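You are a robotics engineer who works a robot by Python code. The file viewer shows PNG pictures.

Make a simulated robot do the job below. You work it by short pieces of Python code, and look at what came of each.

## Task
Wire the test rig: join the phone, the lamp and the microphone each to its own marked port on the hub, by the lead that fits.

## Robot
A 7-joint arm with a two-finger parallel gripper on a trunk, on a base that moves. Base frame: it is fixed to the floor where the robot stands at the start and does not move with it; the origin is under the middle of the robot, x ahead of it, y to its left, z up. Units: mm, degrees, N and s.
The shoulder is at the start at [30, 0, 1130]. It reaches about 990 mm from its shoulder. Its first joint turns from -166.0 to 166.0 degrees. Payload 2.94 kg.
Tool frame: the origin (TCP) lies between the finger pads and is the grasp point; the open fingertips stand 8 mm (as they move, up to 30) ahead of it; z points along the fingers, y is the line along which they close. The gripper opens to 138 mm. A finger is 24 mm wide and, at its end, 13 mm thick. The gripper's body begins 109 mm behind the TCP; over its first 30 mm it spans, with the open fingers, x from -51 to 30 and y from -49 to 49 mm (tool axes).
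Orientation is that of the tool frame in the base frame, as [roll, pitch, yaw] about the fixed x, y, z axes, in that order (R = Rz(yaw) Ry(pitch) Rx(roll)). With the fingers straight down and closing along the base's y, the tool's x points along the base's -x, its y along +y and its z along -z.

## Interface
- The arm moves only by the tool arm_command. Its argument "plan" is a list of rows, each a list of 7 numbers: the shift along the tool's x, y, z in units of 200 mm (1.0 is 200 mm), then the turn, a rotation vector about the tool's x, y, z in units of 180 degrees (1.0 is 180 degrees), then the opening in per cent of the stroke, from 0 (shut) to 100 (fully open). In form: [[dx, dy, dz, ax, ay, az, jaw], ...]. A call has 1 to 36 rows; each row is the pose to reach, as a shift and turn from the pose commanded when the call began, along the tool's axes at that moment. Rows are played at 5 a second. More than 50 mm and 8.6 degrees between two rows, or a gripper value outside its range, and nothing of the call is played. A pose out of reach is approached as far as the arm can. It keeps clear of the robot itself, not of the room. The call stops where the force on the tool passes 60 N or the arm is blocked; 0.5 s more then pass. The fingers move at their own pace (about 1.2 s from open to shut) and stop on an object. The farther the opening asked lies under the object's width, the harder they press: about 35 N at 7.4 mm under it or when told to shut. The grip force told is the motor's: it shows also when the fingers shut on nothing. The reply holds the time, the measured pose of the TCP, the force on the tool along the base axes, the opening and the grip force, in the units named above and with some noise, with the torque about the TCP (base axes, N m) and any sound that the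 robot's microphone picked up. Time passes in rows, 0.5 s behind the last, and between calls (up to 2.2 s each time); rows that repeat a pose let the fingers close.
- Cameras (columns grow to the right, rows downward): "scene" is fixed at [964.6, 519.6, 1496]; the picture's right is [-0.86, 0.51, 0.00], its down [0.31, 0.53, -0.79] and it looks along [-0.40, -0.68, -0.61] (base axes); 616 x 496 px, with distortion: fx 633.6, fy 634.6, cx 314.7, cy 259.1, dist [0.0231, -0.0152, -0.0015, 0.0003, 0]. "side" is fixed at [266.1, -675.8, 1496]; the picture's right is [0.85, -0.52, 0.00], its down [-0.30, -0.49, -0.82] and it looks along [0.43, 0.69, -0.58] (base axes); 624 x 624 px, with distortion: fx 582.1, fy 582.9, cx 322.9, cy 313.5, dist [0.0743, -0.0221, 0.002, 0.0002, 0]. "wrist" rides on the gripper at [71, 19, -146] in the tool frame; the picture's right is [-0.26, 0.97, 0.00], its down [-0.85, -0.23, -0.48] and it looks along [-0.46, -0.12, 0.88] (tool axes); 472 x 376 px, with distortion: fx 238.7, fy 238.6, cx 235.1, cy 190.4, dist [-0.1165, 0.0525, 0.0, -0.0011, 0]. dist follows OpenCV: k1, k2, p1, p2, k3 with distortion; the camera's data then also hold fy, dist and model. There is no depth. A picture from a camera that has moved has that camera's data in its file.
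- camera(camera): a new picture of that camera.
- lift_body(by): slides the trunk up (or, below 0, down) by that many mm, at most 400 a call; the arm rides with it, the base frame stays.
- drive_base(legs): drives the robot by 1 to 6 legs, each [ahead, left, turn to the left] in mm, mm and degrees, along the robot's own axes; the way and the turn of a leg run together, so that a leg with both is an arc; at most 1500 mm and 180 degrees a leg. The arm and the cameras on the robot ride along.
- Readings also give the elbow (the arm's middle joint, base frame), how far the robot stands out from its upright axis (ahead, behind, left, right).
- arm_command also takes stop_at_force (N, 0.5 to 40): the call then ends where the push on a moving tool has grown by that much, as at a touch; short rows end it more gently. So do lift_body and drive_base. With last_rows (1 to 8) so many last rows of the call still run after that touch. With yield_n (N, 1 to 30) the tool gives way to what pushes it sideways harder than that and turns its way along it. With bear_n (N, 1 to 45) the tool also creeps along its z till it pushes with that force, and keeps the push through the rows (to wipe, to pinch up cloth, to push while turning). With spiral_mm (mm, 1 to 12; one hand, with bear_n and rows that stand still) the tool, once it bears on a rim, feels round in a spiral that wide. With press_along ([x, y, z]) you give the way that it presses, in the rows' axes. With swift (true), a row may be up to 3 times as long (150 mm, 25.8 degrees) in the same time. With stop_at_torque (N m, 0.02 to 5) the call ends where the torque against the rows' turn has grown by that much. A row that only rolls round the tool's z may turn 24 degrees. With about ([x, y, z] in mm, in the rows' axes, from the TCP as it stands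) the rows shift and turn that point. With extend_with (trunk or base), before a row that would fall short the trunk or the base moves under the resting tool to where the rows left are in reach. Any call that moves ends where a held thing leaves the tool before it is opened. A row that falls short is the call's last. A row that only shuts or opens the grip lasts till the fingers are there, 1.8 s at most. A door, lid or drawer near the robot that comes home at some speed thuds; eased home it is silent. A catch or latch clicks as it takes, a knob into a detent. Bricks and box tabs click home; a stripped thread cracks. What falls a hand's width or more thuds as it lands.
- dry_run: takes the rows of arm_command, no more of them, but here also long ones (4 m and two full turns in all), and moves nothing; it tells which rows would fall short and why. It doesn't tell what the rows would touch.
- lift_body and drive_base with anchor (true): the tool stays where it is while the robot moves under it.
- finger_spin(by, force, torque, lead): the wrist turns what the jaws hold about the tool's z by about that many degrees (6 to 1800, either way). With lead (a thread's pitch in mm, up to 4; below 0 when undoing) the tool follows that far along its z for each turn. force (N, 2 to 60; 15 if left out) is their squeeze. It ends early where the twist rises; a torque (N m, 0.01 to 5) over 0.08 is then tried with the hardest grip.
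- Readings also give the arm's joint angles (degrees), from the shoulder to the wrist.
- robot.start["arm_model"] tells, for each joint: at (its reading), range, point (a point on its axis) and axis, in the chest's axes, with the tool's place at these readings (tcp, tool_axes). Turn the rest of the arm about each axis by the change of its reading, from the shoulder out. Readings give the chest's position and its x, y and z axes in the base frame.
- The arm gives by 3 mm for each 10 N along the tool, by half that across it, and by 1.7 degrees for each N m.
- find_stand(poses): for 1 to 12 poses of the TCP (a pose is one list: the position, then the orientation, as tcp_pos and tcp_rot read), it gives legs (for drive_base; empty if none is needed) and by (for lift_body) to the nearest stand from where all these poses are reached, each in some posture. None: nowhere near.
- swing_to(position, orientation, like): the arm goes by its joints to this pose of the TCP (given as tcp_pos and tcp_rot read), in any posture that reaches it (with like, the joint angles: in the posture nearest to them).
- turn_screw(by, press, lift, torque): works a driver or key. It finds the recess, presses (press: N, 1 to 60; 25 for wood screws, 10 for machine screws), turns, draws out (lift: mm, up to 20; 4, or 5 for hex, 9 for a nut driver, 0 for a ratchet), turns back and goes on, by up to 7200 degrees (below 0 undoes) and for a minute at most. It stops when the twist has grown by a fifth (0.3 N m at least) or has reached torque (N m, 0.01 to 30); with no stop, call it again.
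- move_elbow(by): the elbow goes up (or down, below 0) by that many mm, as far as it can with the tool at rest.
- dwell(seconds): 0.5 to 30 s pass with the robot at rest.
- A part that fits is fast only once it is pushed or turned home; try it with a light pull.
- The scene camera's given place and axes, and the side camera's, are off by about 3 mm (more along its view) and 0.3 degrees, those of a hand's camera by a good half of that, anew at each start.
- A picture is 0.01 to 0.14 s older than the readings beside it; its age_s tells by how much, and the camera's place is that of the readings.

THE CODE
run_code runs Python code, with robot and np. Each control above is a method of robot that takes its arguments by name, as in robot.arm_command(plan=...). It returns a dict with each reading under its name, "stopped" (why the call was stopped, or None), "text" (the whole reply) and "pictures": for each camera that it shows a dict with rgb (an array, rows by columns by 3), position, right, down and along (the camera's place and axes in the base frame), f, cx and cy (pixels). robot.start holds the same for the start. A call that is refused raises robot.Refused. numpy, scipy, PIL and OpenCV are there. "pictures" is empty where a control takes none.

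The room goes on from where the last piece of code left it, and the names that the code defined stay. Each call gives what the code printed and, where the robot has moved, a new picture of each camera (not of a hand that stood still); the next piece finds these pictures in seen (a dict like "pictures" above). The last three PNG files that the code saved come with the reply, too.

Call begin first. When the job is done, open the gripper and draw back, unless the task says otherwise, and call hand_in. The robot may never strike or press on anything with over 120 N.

Request:
begin()

```text
The code runs in /workdir/runs/start0.
t: 0.0
tcp_pos: [412.5, 129.5, 1126.4]
tcp_rot: [180.0, 0.0, -180.0]
force: [-0.8, -0.4, 0.8]
ft_torque: [0.02, 0.03, 0.03]
width: 137.9
grasp_force: 0.1
joint angles: [-24.0, 4.6, -5.6, 105.2, 0.5, 70.1, 18.2]
elbow: [87.0, 23.1, 1485.3]
trunk travel left (down, up): [-350.0, 104.0]
robot x, y, heading: [-1.1, -1.6, 0.0]
stands out: [464.0, 283.0, 283.0, 283.0]
chest position: [-0.1, 0.1, 1129.7]
chest axes: [[1.0, 0.0, 0.0], [0.0, 1.0, 0.0], [0.0, 0.0, 1.0]]
at 0 s; pictures: scene, wrist, side
```

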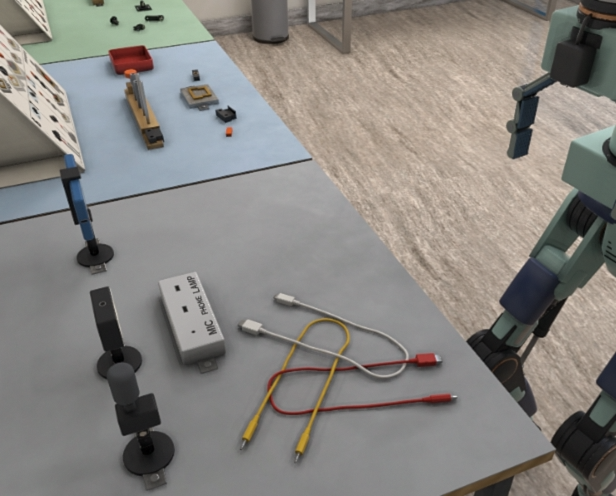

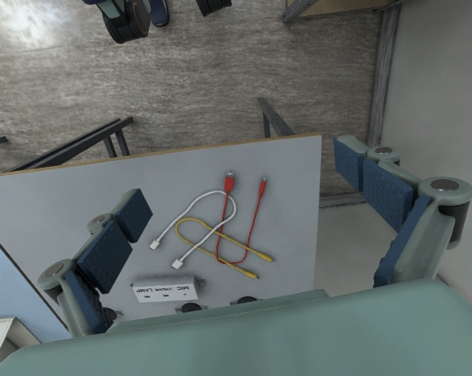

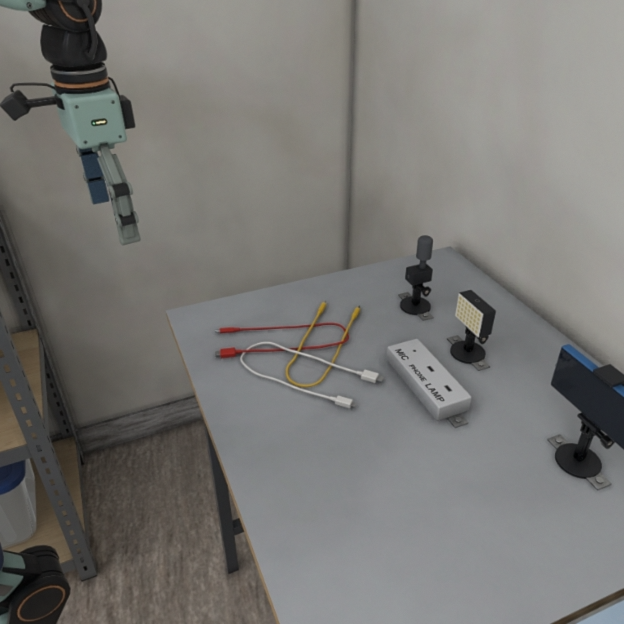

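```python
import numpy as np, cv2, json
from PIL import Image
s=robot.start
for k,v in s.items():
    if k!='pictures': print(k, v)
for n,p in s['pictures'].items():
    print(n,{k:(v if k!='rgb' else v.shape) for k,v in p.items()})
def crop(p,x0,y0,x1,y1,sc,name):
    im=Image.fromarray(p['rgb'][y0:y1,x0:x1]).resize(((x1-x0)*sc,(y1-y0)*sc),Image.BICUBIC); im.save(name)
crop(s['pictures']['scene'],40,140,480,496,3,'a.png')
crop(s['pictures']['side'],190,220,624,500,3,'b.png')
```

```text
stopped None
text t: 0.0
tcp_pos: [412.5, 129.5, 1126.4]
tcp_rot: [180.0, 0.0, -180.0]
force: [-0.8, -0.4, 0.8]
ft_torque: [0.02, 0.03, 0.03]
width: 137.9
grasp_force: 0.1
joint angles: [-24.0, 4.6, -5.6, 105.2, 0.5, 70.1, 18.2]
elbow: [87.0, 23.1, 1485.3]
trunk travel left (down, up): [-350.0, 104.0]
robot x, y, heading: [-1.1, -1.6, 0.0]
stands out: [464.0, 283.0, 283.0, 283.0]
chest position: [-0.1, 0.1, 1129.7]
chest axes: [[1.0, 0.0, 0.0], [0.0, 1.0, 0.0], [0.0, 0.0, 1.0]]
t 0.0
tcp_pos [412.5, 129.5, 1126.4]
tcp_rot [180.0, 0.0, -180.0]
force [-0.8, -0.4, 0.8]
ft_torque [0.02, 0.03, 0.03]
width 137.9
grasp_force 0.1
joint angles [-24.0, 4.6, -5.6, 105.2, 0.5, 70.1, 18.2]
elbow [87.0, 23.1, 1485.3]
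trunk travel left (down, up) [-350.0, 104.0]
robot x, y, heading [-1.1, -1.6, 0.0]
stands out [464.0, 283.0, 283.0, 283.0]
chest position [-0.1, 0.1, 1129.7]
chest axes [[1.0, 0.0, 0.0], [0.0, 1.0, 0.0], [0.0, 0.0, 1.0]]
arm_model {'at': [-23.97, 4.64, -5.58, 105.23, 0.46, 70.11, 18.23], 'range': [[-164.0, 164.0], [-84.0, 118.0], [-147.0, 147.0], [2.0, 147.0], [-164.0, 164.0], [-115.0, 115.0], [-172.0, 172.0]], 'point': [[30.0, 0.0, -140.0], [30.0, 0.0, 0.0], [38.0, 3.6, 107.6], [89.0, 22.6, 356.1], [200.0, 59.5, 350.2], [412.6, 129.6, 269.4], [412.6, 129.6, 199.4]], 'axis': [[0.0, 0.0, -1.0], [-0.4063, 0.9137, 0.0], [0.074, 0.0329, 0.9967], [-0.3158, 0.9488, -0.0079], [0.8933, 0.2945, -0.3396], [-0.3132, 0.9497, -0.0003], [0.0007, -0.0001, -1.0]], 'slides': [False, False, False, False, False, False, False], 'tcp': [412.8, 129.6, -2.6], 'tool_axes': [[-1.0, -0.0004, -0.0007], [-0.0004, 1.0, -0.0001], [0.0007, -0.0001, -1.0]]}
scene {'position': array([ 964.6,  519.6, 1496. ]), 'right': array([-0.8598,  0.5107,  0.    ]), 'down': array([ 0.3139,  0.5285, -0.7887]), 'along': array([-0.4028, -0.6781, -0.6147]), 'f': 633.6, 'cx': 314.7, 'cy': 259.1, 'fy': 634.6, 'dist': array([ 0.0231, -0.0152, -0.0015,  0.0003,  0.    ]), 'model': 'radial', 'age_s': 0.109, 'rgb': (496, 616, 3)}
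wrist {'position': array([ 340.7,  149.7, 1272.7]), 'right': array([ 0.2618,  0.9652, -0.0021]), 'down': array([ 0.849 , -0.2292,  0.4761]), 'along': array([ 0.459 , -0.1264, -0.8794]), 'f': 238.7, 'cx': 235.1, 'cy': 190.4, 'fy': 238.6, 'dist': array([-0.1165,  0.0525,  0.    , -0.0011,  0.    ]), 'model': 'radial', 'age_s': 0.124, 'rgb': (376, 472, 3)}
side {'position': array([ 266.1, -675.8, 1496. ]), 'right': array([ 0.8525, -0.5227,  0.    ]), 'down': array([-0.3028, -0.4938, -0.8151]), 'along': array([ 0.4261,  0.6949, -0.5793]), 'f': 582.1, 'cx': 322.9, 'cy': 313.5, 'fy': 582.9, 'dist': array([ 0.0743, -0.0221,  0.002 ,  0.0002,  0.    ]), 'model': 'radial', 'age_s': 0.112, 'rgb': (624, 624, 3)}
at 0 s; pictures: a.png, b.png
```

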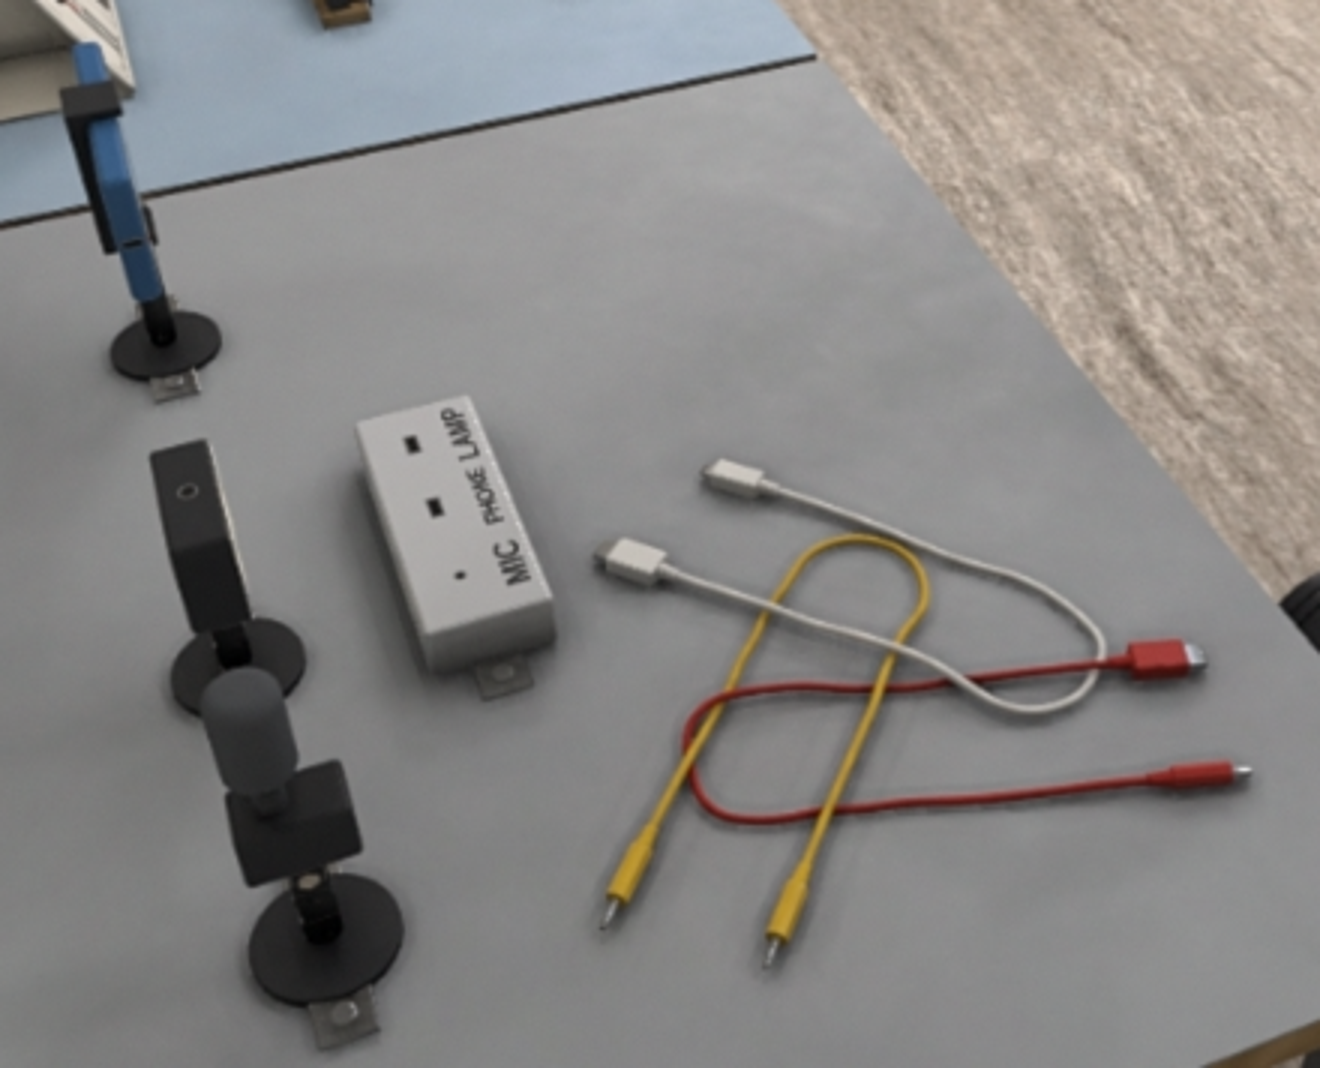

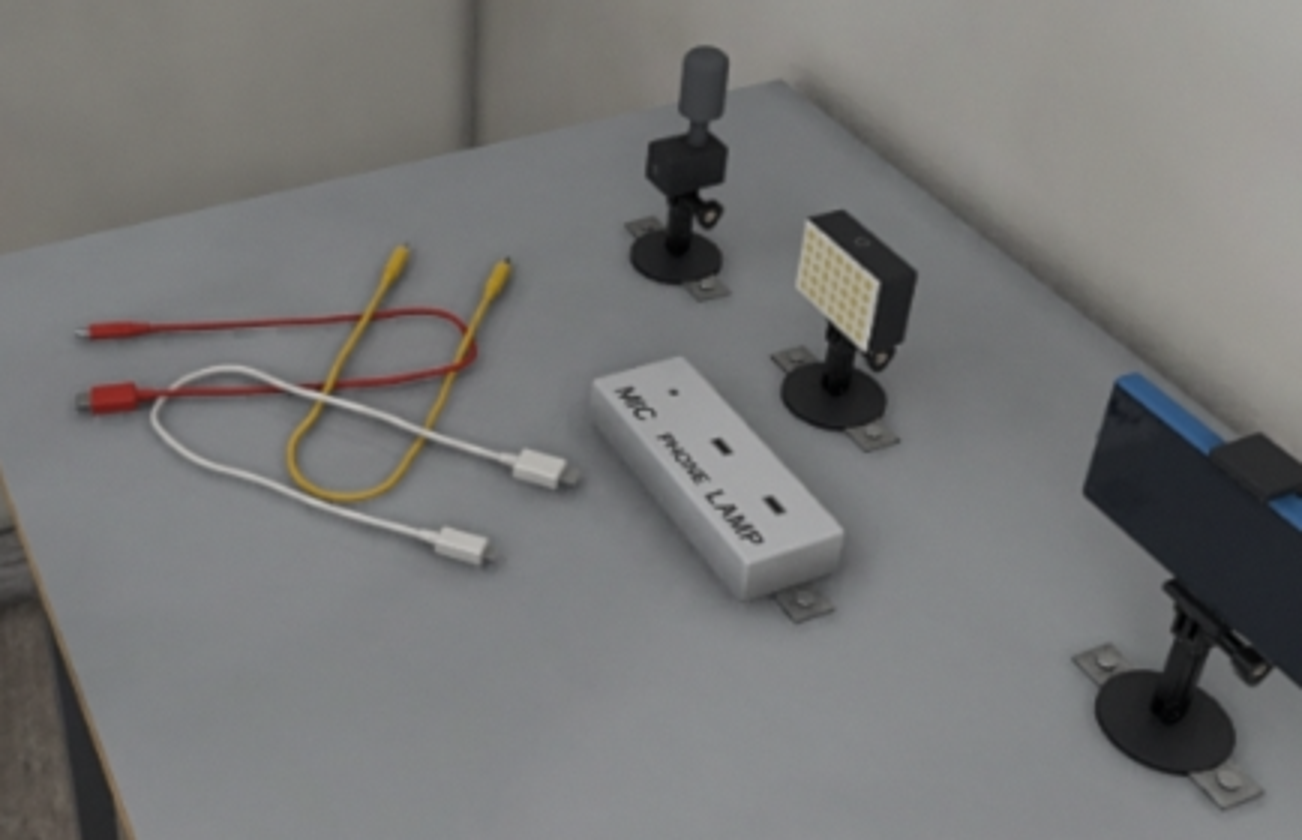

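```python
from scipy.spatial.transform import Rotation as Rot
np.set_printoptions(precision=2,suppress=True,linewidth=160)
def Kof(p): return np.array([[p['f'],0,p['cx']],[0,p.get('fy',p['f']),p['cy']],[0,0,1.]])
def Rof(p): 
    R=np.array([p['right'],p['down'],p['along']],float)
    u,_,vt=np.linalg.svd(R); return u@vt
def ray(p,uv):
    q=cv2.undistortPointsIter(np.array([[uv]],float),Kof(p),np.array(p['dist'],float),None,None,(cv2.TERM_CRITERIA_COUNT|cv2.TERM_CRITERIA_EPS,100,1e-9))[0,0]
    d=Rof(p).T@np.array([q[0],q[1],1]); return np.array(p['position'],float),d/np.linalg.norm(d)
def proj(p,X):
    X=np.atleast_2d(np.array(X,float)); Y=(X-p['position'])@Rof(p).T
    return cv2.projectPoints(Y,np.zeros(3),np.zeros(3),Kof(p),np.array(p['dist'],float))[0][:,0]
def tri(*obs):
    A=np.zeros((3,3));b=np.zeros(3);rs=[]
    for p,uv in obs:
        o,d=ray(p,uv);M=np.eye(3)-np.outer(d,d);A+=M;b+=M@o;rs.append((o,M))
    X=np.linalg.solve(A,b); return X,np.array([np.linalg.norm(M@(X-o)) for o,M in rs])
def onz(p,uv,z):
    o,d=ray(p,uv); return o+d*(z-o[2])/d[2]
S0=s['pictures']['scene'];D0=s['pictures']['side'];W0=s['pictures']['wrist']
def a(u,v): return (S0,(40+(u+.5)/3-.5,140+(v+.5)/3-.5))
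def b(u,v): return (D0,(190+(u+.5)/3-.5,220+(v+.5)/3-.5))
pts={'hubmic':((460,575),(674,392)),'hubphone':((435,507),(722,446)),'hublamp':((412,444),(774,504)),
'lampjack':((187,491),(862,242)),'wA':((634,558),(540,467)),'wC':((733,476),(461,544)),'rA':((1158,657),(113,397)),'rB':((1200,774),(113,330)),
'y1':((629,872),(497,279)),'y2':((788,908),(397,264)),'mictop':((240,690),(706,56)),'phbase':((160,338),(1168,712)),'phscrew':((175,383),(1106,660)),
'hubc1':((357,421),(844,529)),'hubc2':((469,396),(746,563)),'hubc3':((552,598),(592,380)),'hubc4':((425,634),(682,357))}
for k,(u,v) in pts.items(): print(k,*tri(a(*u),b(*v)))
```

```text
hubmic [ 790.36 -107.59  880.97] [2.81 2.81]
hubphone [ 783.11 -156.89  881.1 ] [2.85 2.85]
hublamp [ 775.86 -205.97  881.54] [2.9 2.9]
lampjack [ 891.75 -132.59  960.01] [2.06 2.06]
wA [707.19 -98.79 857.72] [2.47 2.47]
wC [ 637.74 -126.35  857.78] [2.25 2.25]
rA [532.36  81.17 857.71] [3.43 3.43]
rB [558.91 142.46 856.31] [3.81 3.81]
y1 [788.88  63.13 855.77] [2.26 2.26]
y2 [742.8  110.98 855.91] [3.15 3.15]
mictop [909.99  25.51 997.16] [1.45 1.45]
phbase [ 855.02 -388.21  859.25] [2.49 2.49]
phscrew [ 858.93 -350.4   855.43] [3.26 3.26]
hubc1 [ 793.29 -237.8   881.24] [3.25 3.25]
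hubc2 [ 736.64 -229.48  879.63] [3.33 3.33]
hubc3 [759.52 -73.63 879.38] [2.55 2.55]
hubc4 [816.9  -82.87 878.49] [2.41 2.41]
at 0 s; pictures: none, as the robot has not moved
```

```python
for n,p,uv in [('corner',D0,(167,311)),('corner',S0,(553,451)),('edge',D0,(280,620)),('edge',S0,(311,159)),('far corner',D0,(452,246)),('far edge',D0,(560,337)),('wcorner',W0,(322,136)),('wedge',W0,(0,175))]:
    print(n,onz(p,uv,850))
print(tri((D0,(167,311)),(S0,(553,451)),(W0,(322,136))))
print(robot.dry_run(plan=[[-1.0,-0.5,0.4,0,0,0,100]])['text'])
print([m for m in dir(robot) if not m.startswith('_')])
crop(W0,110,150,310,330,5,'a.png')
crop(D0,0,0,200,260,4,'b.png')
crop(S0,480,0,616,200,5,'c.png')
```

```text
corner [490.79 262.74 850.  ]
corner [487.11 271.5  850.  ]
edge [ 401.02 -366.34  850.  ]
edge [ 375.54 -487.17  850.  ]
far corner [1130.65  171.63  850.  ]
far edge [1066.08 -184.58  850.  ]
wcorner [493.66 271.77 850.  ]
wedge [ 399.21 -372.03  850.  ]
(array([491.2 , 270.64, 849.21]), array([3.95, 4.  , 2.8 ]))
every row is in reach
['Refused', 'start']
at 0 s; pictures: scene, wrist, side, a.png, b.png, c.png
```

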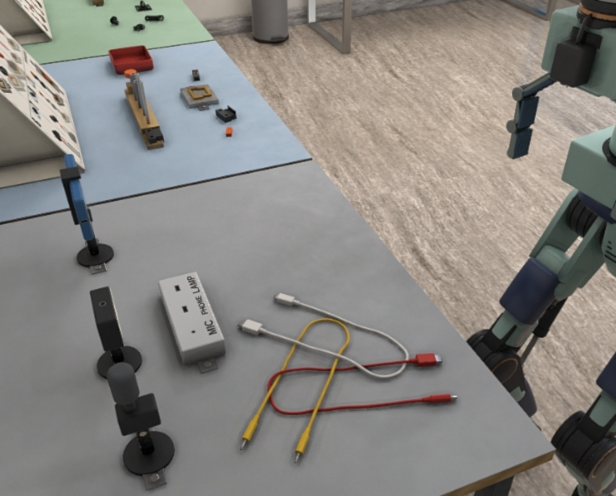

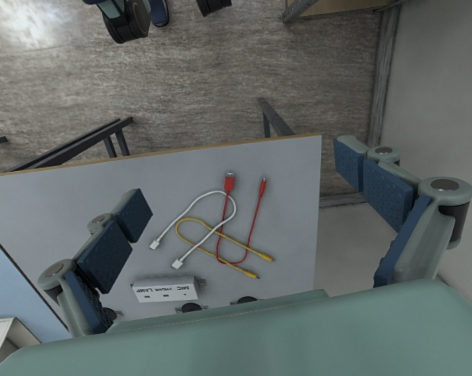

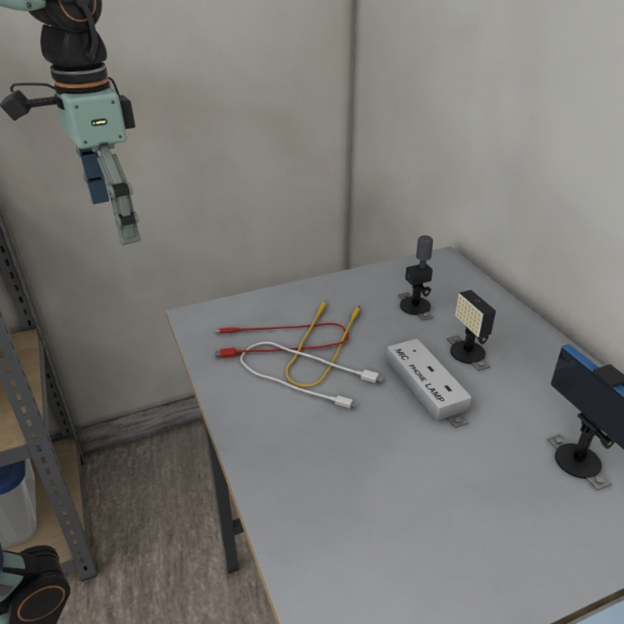

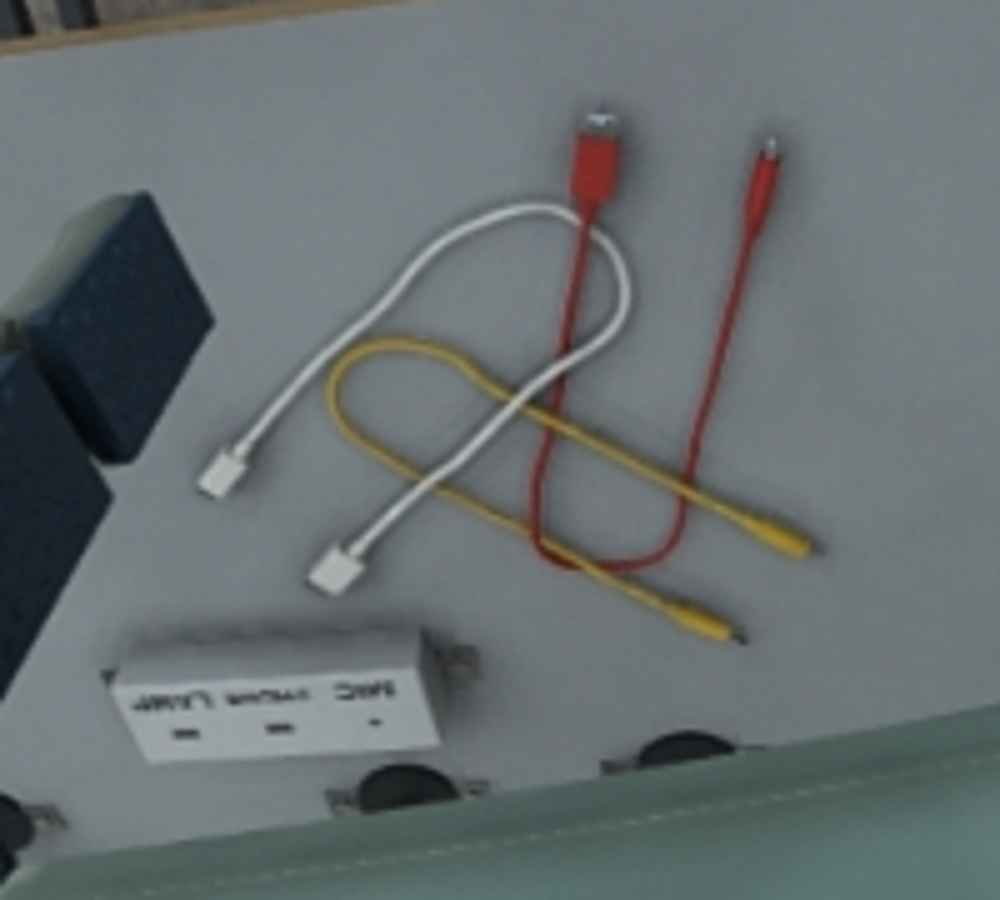

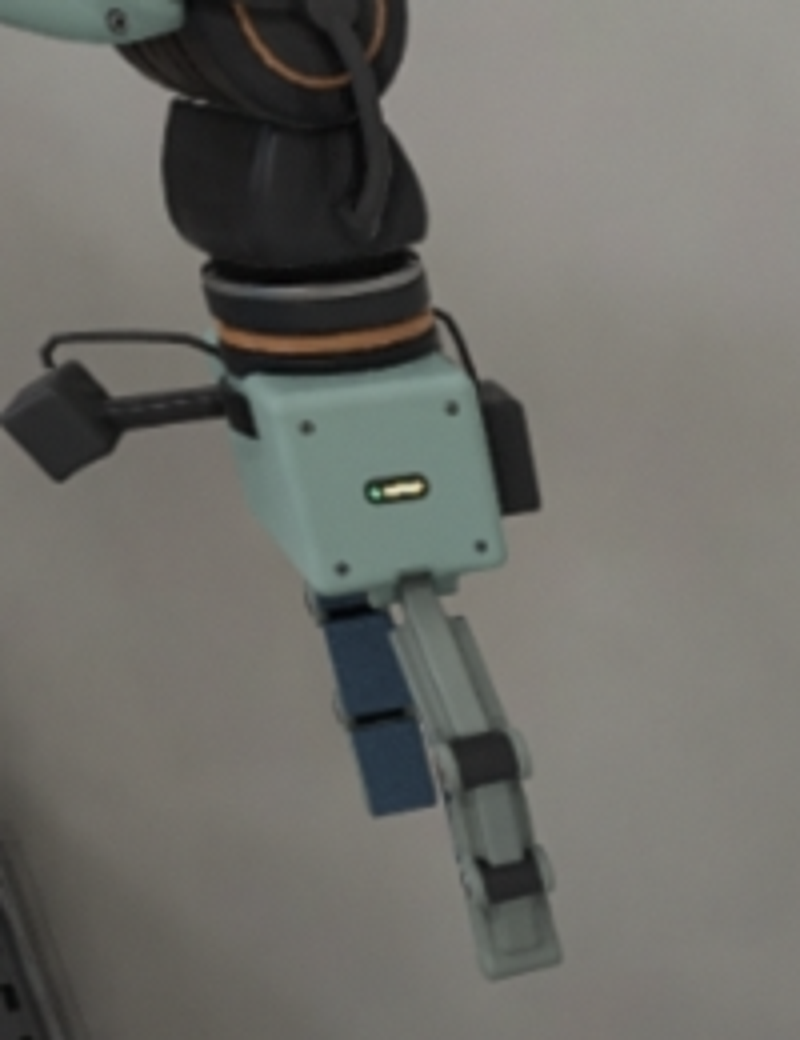

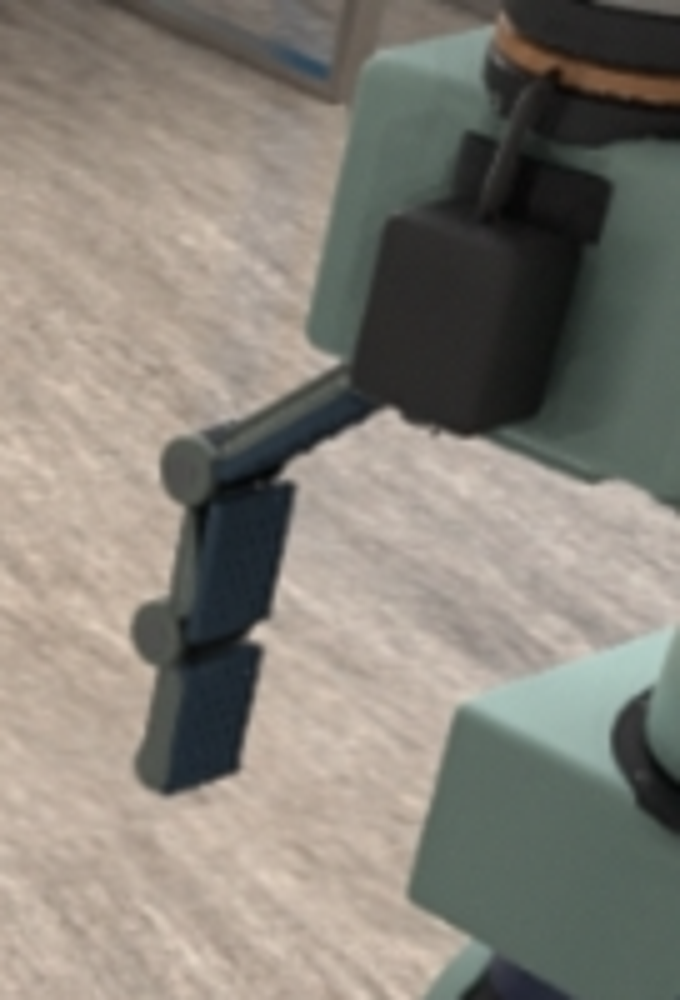

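```python
TH=np.radians(-8.3)
U=np.array([np.cos(TH),np.sin(TH),0]);V=np.array([-np.sin(TH),np.cos(TH),0]);Z=np.array([0,0,1.])
RIG=np.array([U,V,Z]).T
def rig(X): return np.array(X,float)@RIG
def unrig(*X): return RIG@np.array(X if len(X)==3 else X[0],float)
def unit(v): v=np.array(v,float); return v/np.linalg.norm(v)
def RPY(r): return Rot.from_euler('xyz',r,degrees=True).as_matrix()
def rpy(R): return Rot.from_matrix(R).as_euler('xyz',degrees=True)
def rotv(ax,deg): return Rot.from_rotvec(unit(ax)*np.radians(deg)).as_matrix()
ST={'r':robot.start,'jaw':100.}
def upd(r):
    if 'tcp_pos' in r: ST['r']=r
    return r
def pose():
    r=ST['r']; return np.array(r['tcp_pos'],float),RPY(r['tcp_rot'])
def rep(r=None):
    r=r or ST['r']
    print('t',r['t'],'pos',r['tcp_pos'],'rig',rig(r['tcp_pos']),'rot',r['tcp_rot'],'F',r['force'],'T',r['ft_torque'],'w',r['width'],'g',r['grasp_force'],'q',r['joint angles'],'STOP' if r['stopped'] else '',r['stopped'] or '')
def rows_to(p0,R0,way,step=40,ang=7,jaw=None):
    rows=[];pa,Ra=p0,R0;jaw=ST['jaw'] if jaw is None else jaw
    for pb,Rb in way:
        pb=np.array(pb,float);rv=Rot.from_matrix(Ra.T@Rb).as_rotvec()
        n=max(1,int(np.ceil(max(np.linalg.norm(pb-pa)/step,np.degrees(np.linalg.norm(rv))/ang))))
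        for i in range(1,n+1):
            t=i/n;p=pa+(pb-pa)*t;R=Ra@Rot.from_rotvec(rv*t).as_matrix()
            rows.append((p,R,jaw))
        pa,Ra=pb,Rb
    return rows
def enc(p0,R0,rows):
    return [[*map(float,R0.T@(p-p0)/200),*map(float,Rot.from_matrix(R0.T@R).as_rotvec()/np.pi),float(j)] for p,R,j in rows]
def path(way,step=40,ang=7,jaw=None,quiet=False,**kw):
    if jaw is not None: ST['jaw']=float(jaw)
    p0,R0=pose();rows=rows_to(p0,R0,way,step,ang)
    while rows:
        ch=rows[:36];rows=rows[36:]
        r=upd(robot.arm_command(plan=enc(p0,R0,ch),**kw))
        if r['stopped']: break
        p0,R0=ch[-1][:2]
    if not quiet: rep(r)
    return r
def go(p,R=None,**kw):
    return path([(p,pose()[1] if R is None else R)],**kw)
def rel(d,**kw):
    p,R=pose(); return path([(p+np.array(d,float),R)],**kw)
def dry(way,step=40,ang=7):
    p0,R0=pose(); rows=[(np.array(p,float),R,ST['jaw']) for p,R in way]
    return robot.dry_run(plan=enc(p0,R0,rows))['text']
def jaw(j,n=1,quiet=False):
    ST['jaw']=float(j); r=upd(robot.arm_command(plan=[[0,0,0,0,0,0,float(j)]]*n))
    if not quiet: rep(r)
    return r
def frame(z,x):
    z=unit(z);x=np.array(x,float);x=unit(x-z*(x@z));return np.array([x,np.cross(z,x),z]).T
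LOG=[]
def snap(c='wrist',tag=''):
    r=robot.camera(camera=c);p=dict(r['pictures'][c]);upd(r)
    p['tcp']=pose();p['tag']=tag;p['cam']=c;LOG.append(p);return p
r=upd(robot.drive_base(legs=[[128,-19,-8.3]]));print(r['text'])
r=robot.camera(camera='wrist');print(r['text']);print(r.keys())
```

```text
t: 1.5
tcp_pos: [553.2, 42.6, 1127.5]
tcp_rot: [180.0, 0.0, 171.7]
force: [0.3, 0.4, 0.0]
ft_torque: [-0.02, 0.04, 0.01]
width: 137.9
grasp_force: 0.0
joint angles: [-24.0, 4.6, -5.6, 105.2, 0.5, 70.1, 18.2]
elbow: [218.0, -15.8, 1486.3]
trunk travel left (down, up): [-350.0, 104.0]
robot x, y, heading: [126.7, -27.8, -8.2]
stands out: [464.0, 283.0, 283.0, 283.0]
chest position: [126.8, -27.3, 1128.7]
chest axes: [[0.9898, -0.1425, -0.0002], [0.1425, 0.9898, 0.0], [0.0002, 0.0, 1.0]]
taken
dict_keys(['stopped', 'text', 'taken', 'pictures'])
at 2 s; pictures: scene, wrist, side
```

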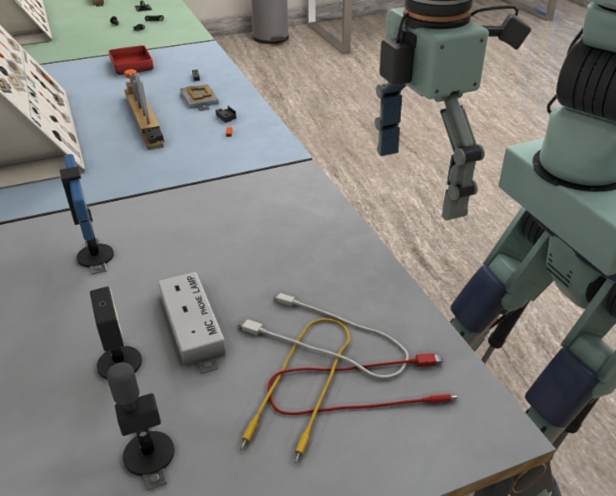

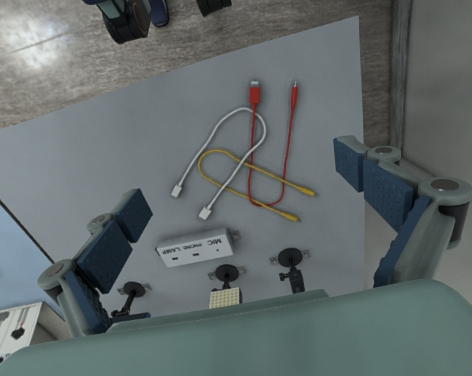

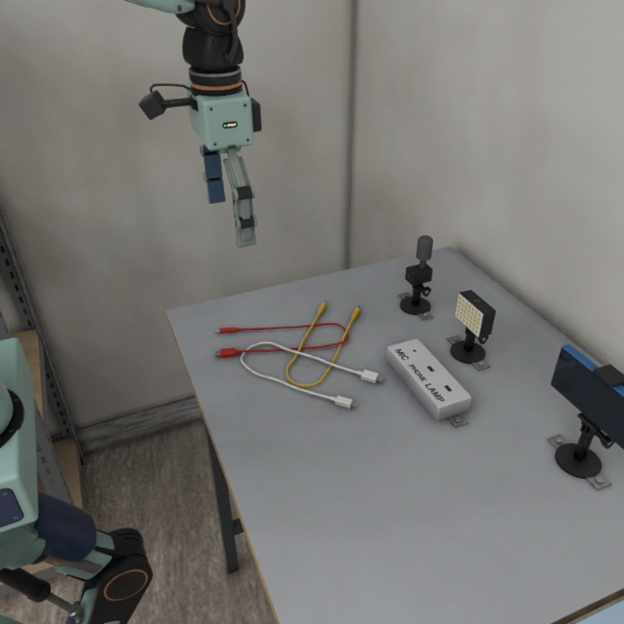

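```python
def show(p,X=None,half=60,sc=6,name='a.png',uv=None,gain=1,rot=0,marks=None,gamma=1):
    if uv is None: uv=proj(p,X)[0]
    x0=int(round(uv[0]))-half;y0=int(round(uv[1]))-half
    M=np.array([[sc,0,-x0*sc+(sc-1)/2],[0,sc,-y0*sc+(sc-1)/2]],float)
    im=cv2.warpAffine(p['rgb'].astype(np.float32),M,(2*half*sc,2*half*sc),flags=cv2.INTER_CUBIC)
    im=np.clip(255*(np.clip(im*gain,0,255)/255)**gamma,0,255).astype(np.uint8).copy()
    if marks is not None:
        for q in proj(p,marks):
            c=M@np.array([*q,1]);cv2.circle(im,(int(round(c[0])),int(round(c[1]))),3,(0,255,0),-1)
    if name: Image.fromarray(im).save(name); print(name,'origin',x0,y0,'scale',sc)
    return im
Rd=frame(-Z,-U)
go(unrig(720,-20,1000),Rd); P1=snap(tag='ov1')
go(unrig(790,-60,930),Rd); P2=snap(tag='hub1')
show(P1,unrig(700,0,855),half=130,sc=4,name='a.png')
show(P2,unrig(797,-42,881),half=90,sc=6,name='b.png')
```

```text
t 3.5 pos [710.4, -125.5, 1000.0] rig [ 721.08  -21.63 1000.  ] rot [180.0, 0.0, 171.7] F [0.3, -1.2, 1.3] T [-0.01, 0.01, -0.02] w 137.9 g 0.0 q [-5.3, 35.5, -10.0, 82.5, 6.6, 62.6, -6.0]  
t 4.6 pos [775.4, -173.2, 931.5] rig [792.28 -59.45 931.5 ] rot [179.9, -0.2, 171.8] F [-0.5, 0.0, 0.1] T [-0.01, -0.02, 0.02] w 137.9 g 0.1 q [-0.1, 52.4, -9.0, 63.5, 7.9, 64.8, -8.9]  
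a.png origin 118 -20 scale 4
b.png origin 166 71 scale 6
at 5 s; pictures: scene, wrist, side, a.png, b.png
```

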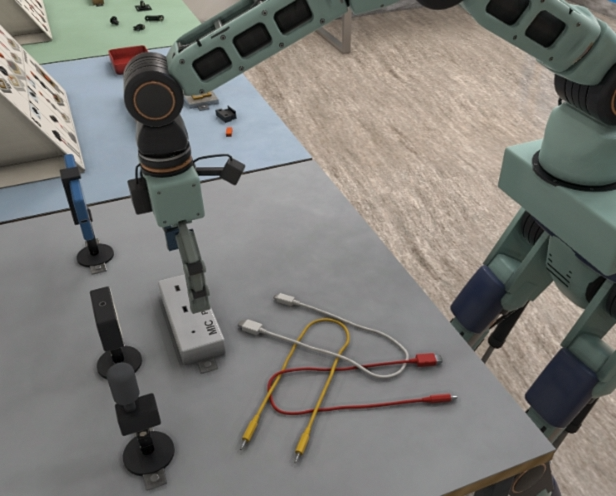

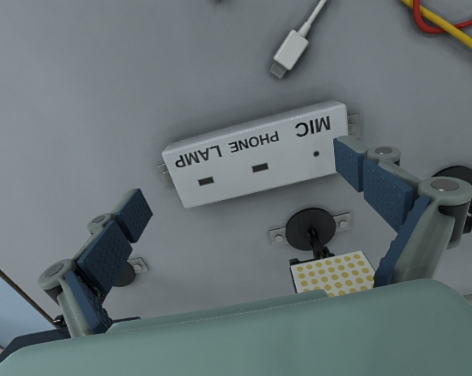

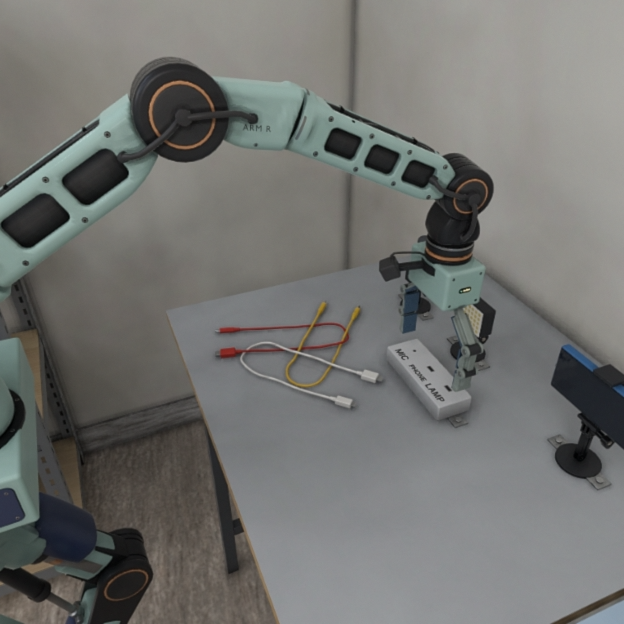

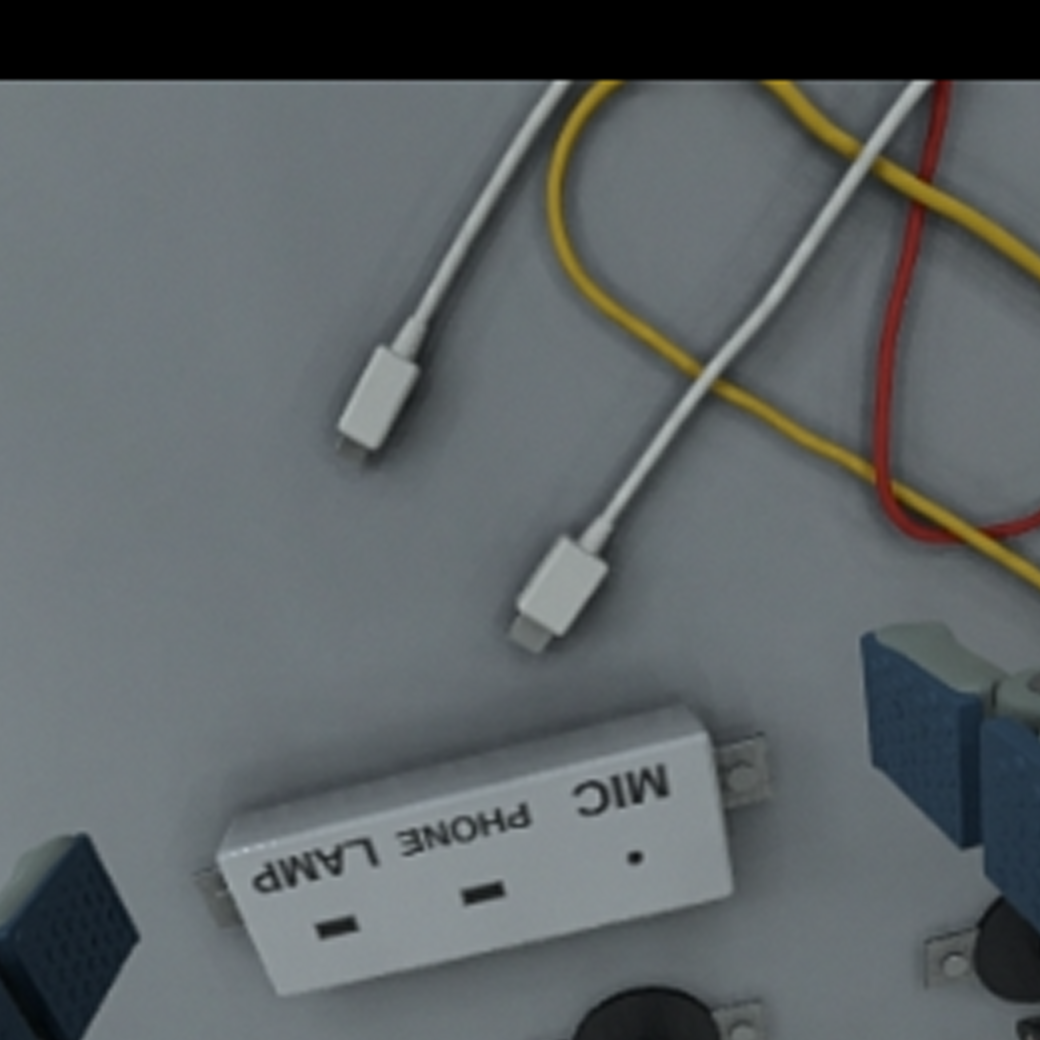

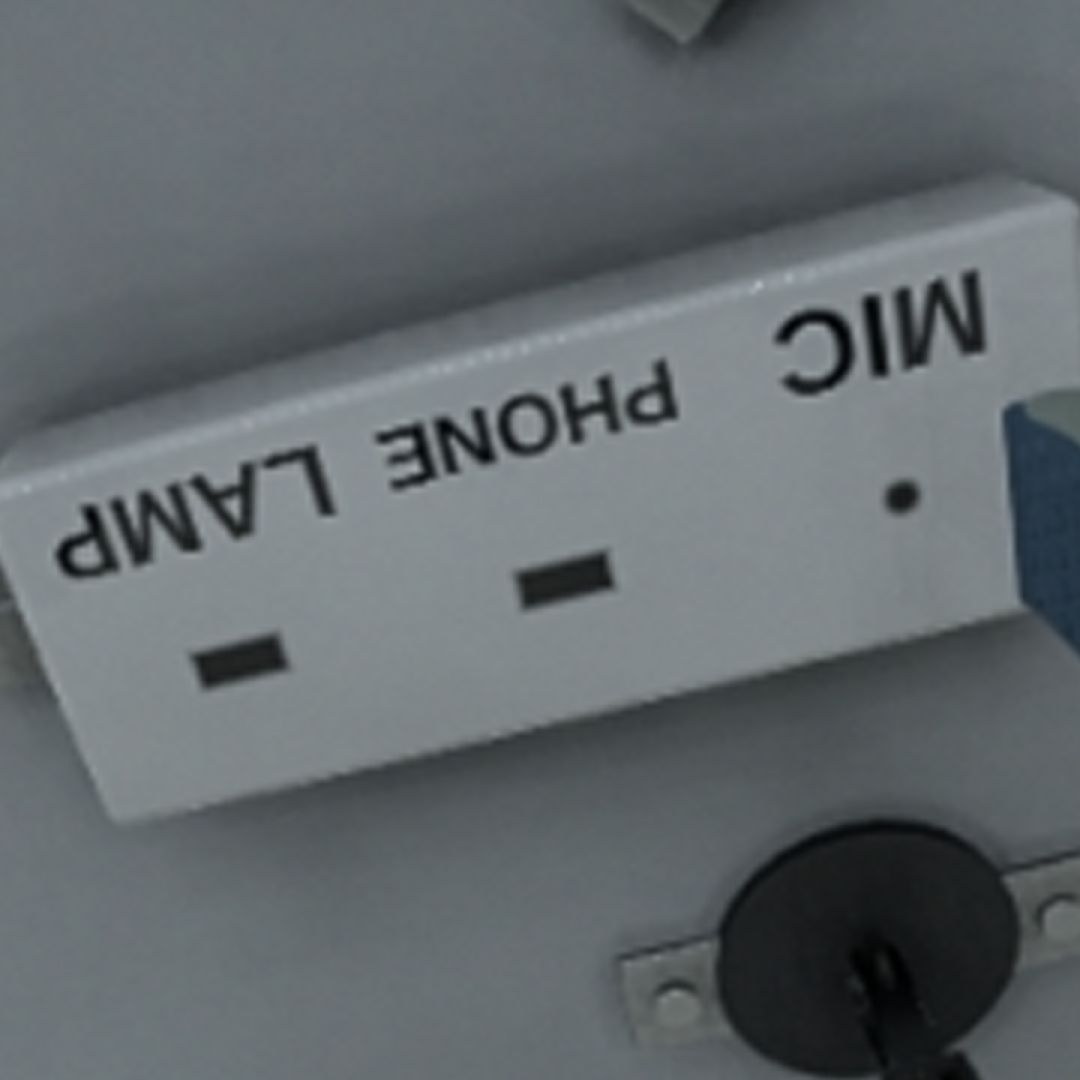

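```python
Rv=frame(-Z,V)
path([(unrig(760,-90,960),Rd),(unrig(770,-113,960),Rv),(unrig(775,-113,930),Rv)]);P3=snap(tag='hub2')
go(unrig(775,-113,880),Rv,stop_at_force=8);P4=snap(tag='hub3')
show(P4,unrig(797,-42,881),half=100,sc=5,name='a.png')
show(P4,unrig(797,-42,881),half=25,sc=20,name='b.png',gain=1.5,gamma=.7)
```

```text
t 8.4 pos [749.2, -223.8, 929.1] rig [ 773.66 -113.3   929.1 ] rot [179.9, 0.0, 81.6] F [0.2, 0.2, 0.3] T [-0.06, 0.01, -0.01] w 137.9 g 0.0 q [-4.9, 52.6, -26.8, 68.2, 23.5, 64.4, 67.3]  
t 10.9 pos [749.4, -222.0, 879.9] rig [ 773.6  -111.49  879.9 ] rot [179.9, 0.0, 81.6] F [0.1, -0.4, -0.1] T [0.0, -0.01, -0.01] w 137.9 g 0.0 q [-5.0, 56.8, -26.9, 69.3, 26.1, 59.6, 65.8]  
a.png origin 144 -38 scale 5
b.png origin 219 37 scale 20
at 11 s; pictures: scene, wrist, side, a.png, b.png
```

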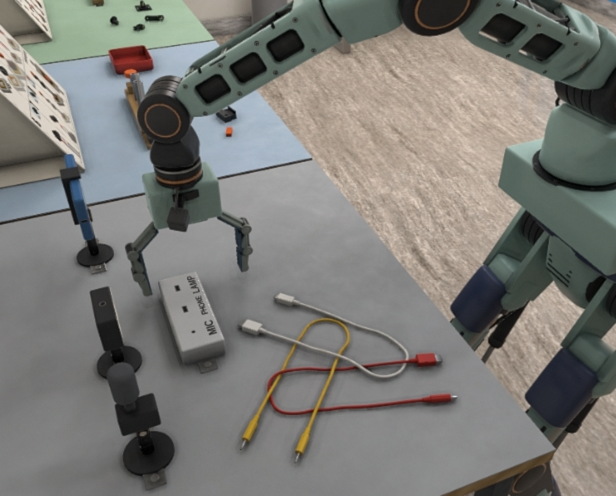

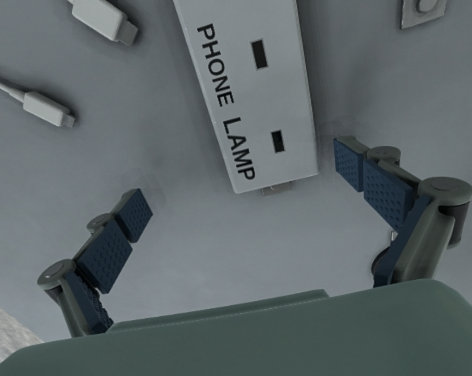

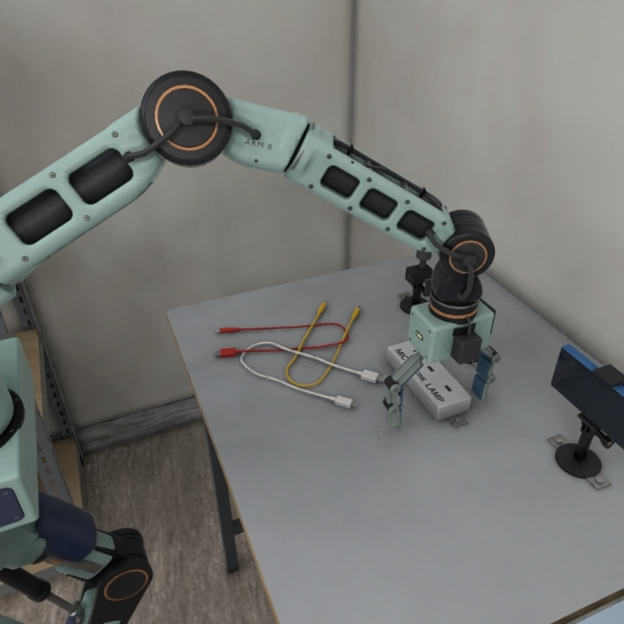

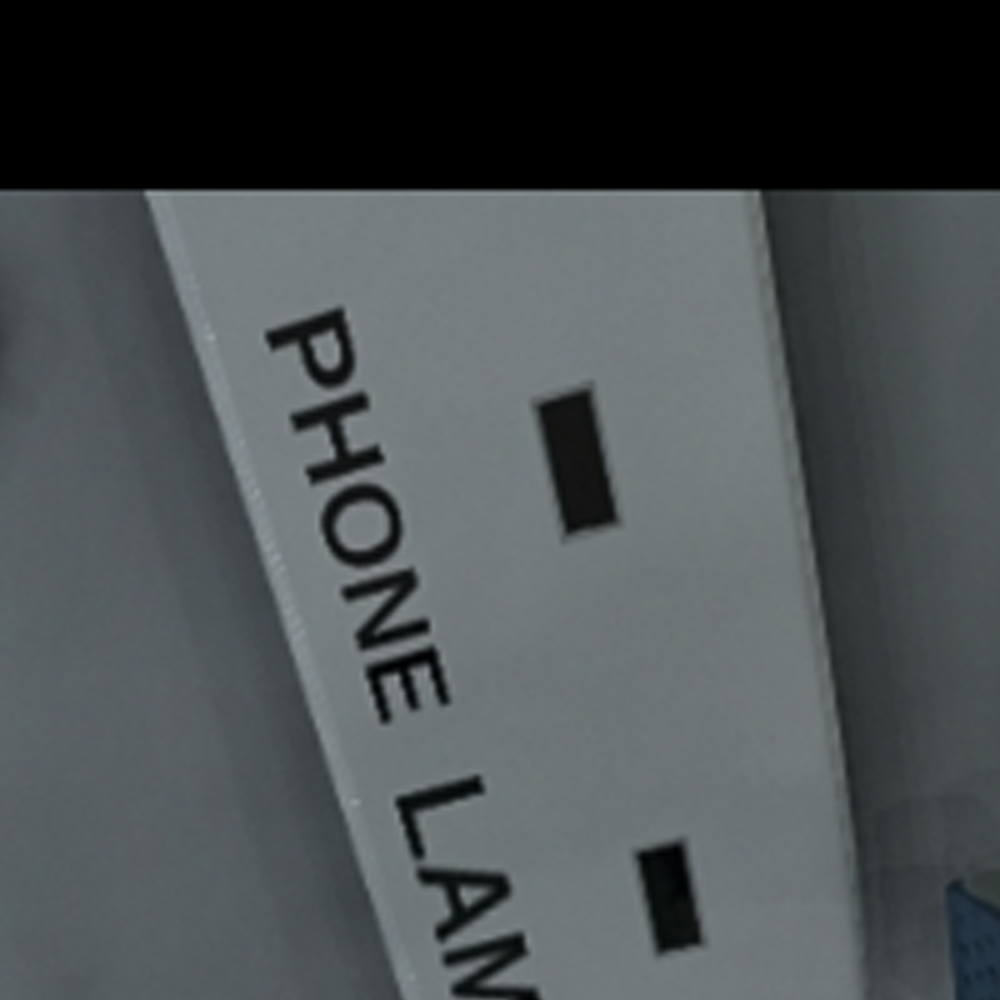

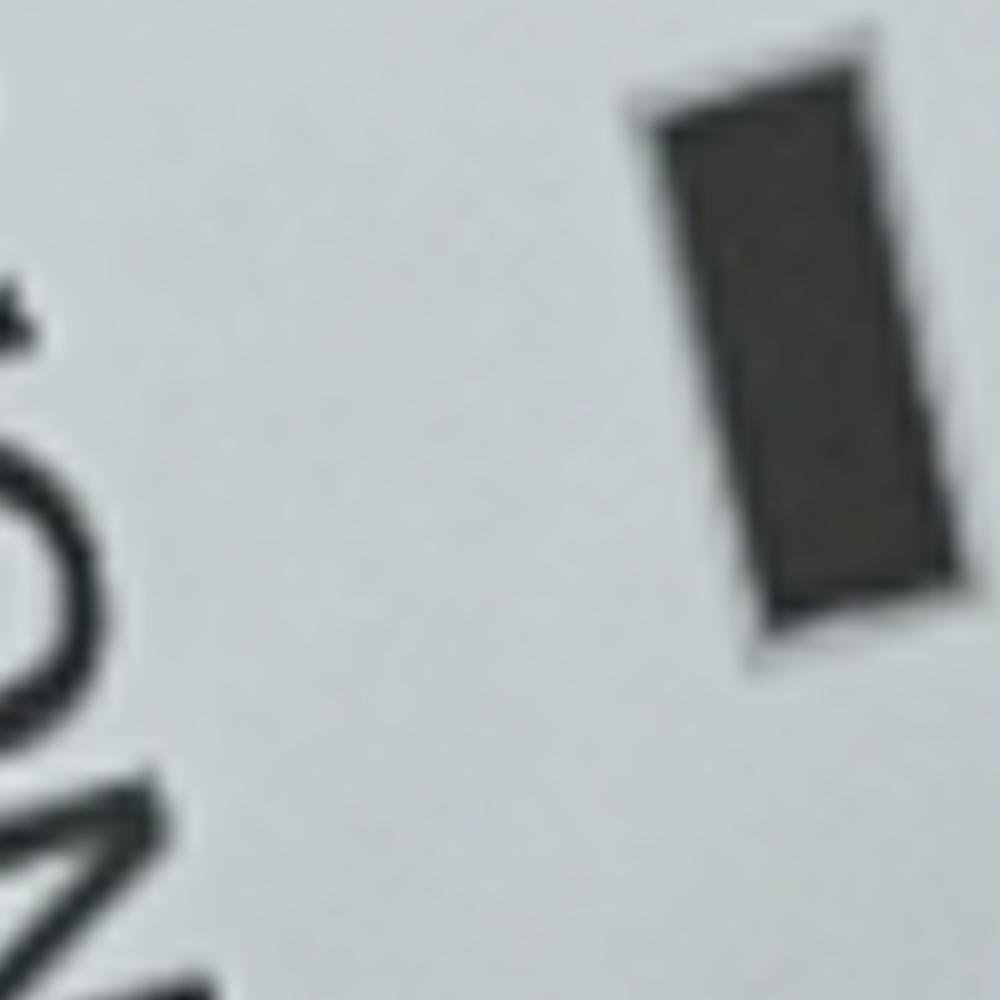

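```python
for i in range(6):
    r=upd(robot.dwell(seconds=0.5)); p=snap(tag='hub3b')
    T,R=pose()
    print(r['tcp_pos'],r['tcp_rot'],r['joint angles'],r['chest position'],r['force'],'| cam',p['position'],p['along'],R.T@(p['position']-T))
print(r['text'])
def darkc(p,uv,h=20):
    x0,y0=int(uv[0])-h,int(uv[1])-h
    g=p['rgb'][y0:y0+2*h,x0:x0+2*h].astype(float).mean(2); bg=np.percentile(g,70);fg=np.percentile(g,1)
    w=np.clip((bg*0.85-g)/(bg*.85-fg),0,1);yy,xx=np.mgrid[:2*h,:2*h]
    return np.array([(w*xx).sum()/w.sum()+x0,(w*yy).sum()/w.sum()+y0])
for p in LOG[-7:]: print(darkc(p,(259,54)),darkc(p,(278,141)))
```

```text
[749.5, -221.8, 880.1] [179.9, 0.0, 81.7] [-5.0, 56.8, -26.9, 69.3, 26.1, 59.6, 65.8] [127.2, -27.4, 1129.1] [-0.2, 0.8, -0.6] | cam [ 777.1 -156.1 1024.9] [-0.19 -0.44 -0.88] [  69.     18.08 -144.77]
[749.5, -221.9, 880.1] [179.9, 0.0, 81.7] [-5.0, 56.8, -26.9, 69.3, 26.1, 59.6, 65.8] [127.2, -27.4, 1129.1] [-0.1, 0.2, -0.4] | cam [ 777.1 -156.1 1024.9] [-0.19 -0.44 -0.88] [  69.1    18.06 -144.77]
[749.5, -221.9, 880.1] [179.9, 0.0, 81.7] [-5.0, 56.8, -26.9, 69.3, 26.1, 59.6, 65.8] [127.2, -27.4, 1129.1] [0.4, -0.1, -1.8] | cam [ 777.1 -156.1 1024.9] [-0.19 -0.44 -0.88] [  69.1    18.06 -144.77]
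[749.5, -221.9, 880.1] [179.9, 0.0, 81.7] [-5.0, 56.8, -26.9, 69.3, 26.1, 59.6, 65.8] [127.2, -27.4, 1129.1] [-0.3, 0.1, 1.1] | cam [ 777.1 -156.1 1024.9] [-0.19 -0.44 -0.88] [  69.1    18.06 -144.77]
[749.5, -221.9, 880.1] [179.9, 0.0, 81.7] [-5.0, 56.8, -26.9, 69.3, 26.1, 59.6, 65.8] [127.2, -27.4, 1129.1] [-0.1, 0.1, 0.0] | cam [ 777.1 -156.1 1024.9] [-0.19 -0.44 -0.88] [  69.1    18.06 -144.77]
[749.5, -221.9, 880.1] [179.9, 0.0, 81.7] [-5.0, 56.8, -26.9, 69.3, 26.1, 59.6, 65.8] [127.2, -27.4, 1129.1] [0.0, -0.6, 0.6] | cam [ 777.1 -156.1 1024.9] [-0.19 -0.44 -0.88] [  69.1    18.06 -144.77]
t: 13.9
tcp_pos: [749.5, -221.9, 880.1]
tcp_rot: [179.9, 0.0, 81.7]
force: [0.0, -0.6, 0.6]
mean force: [0.04, -0.13, 0.07]
ft_torque: [0.0, -0.01, -0.02]
width: 137.9
grasp_force: 0.1
joint angles: [-5.0, 56.8, -26.9, 69.3, 26.1, 59.6, 65.8]
elbow: [471.5, -64.6, 1304.4]
trunk travel left (down, up): [-350.0, 104.0]
robot x, y, heading: [127.2, -28.0, -8.2]
stands out: [737.0, 283.0, 283.0, 283.0]
chest position: [127.2, -27.4, 1129.1]
chest axes: [[0.9898, -0.1427, 0.0], [0.1427, 0.9898, 0.0], [0.0, 0.0, 1.0]]
[258.97  53.95] [277.47 140.79]
[258.95  54.62] [277.34 141.03]
[258.9   54.56] [277.3  140.96]
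[258.93  54.56] [277.32 140.99]
[258.91  54.55] [277.31 140.96]
[258.94  54.54] [277.34 140.98]
[258.94  54.55] [277.34 140.99]
at 14 s; pictures: scene, wrist, side
```

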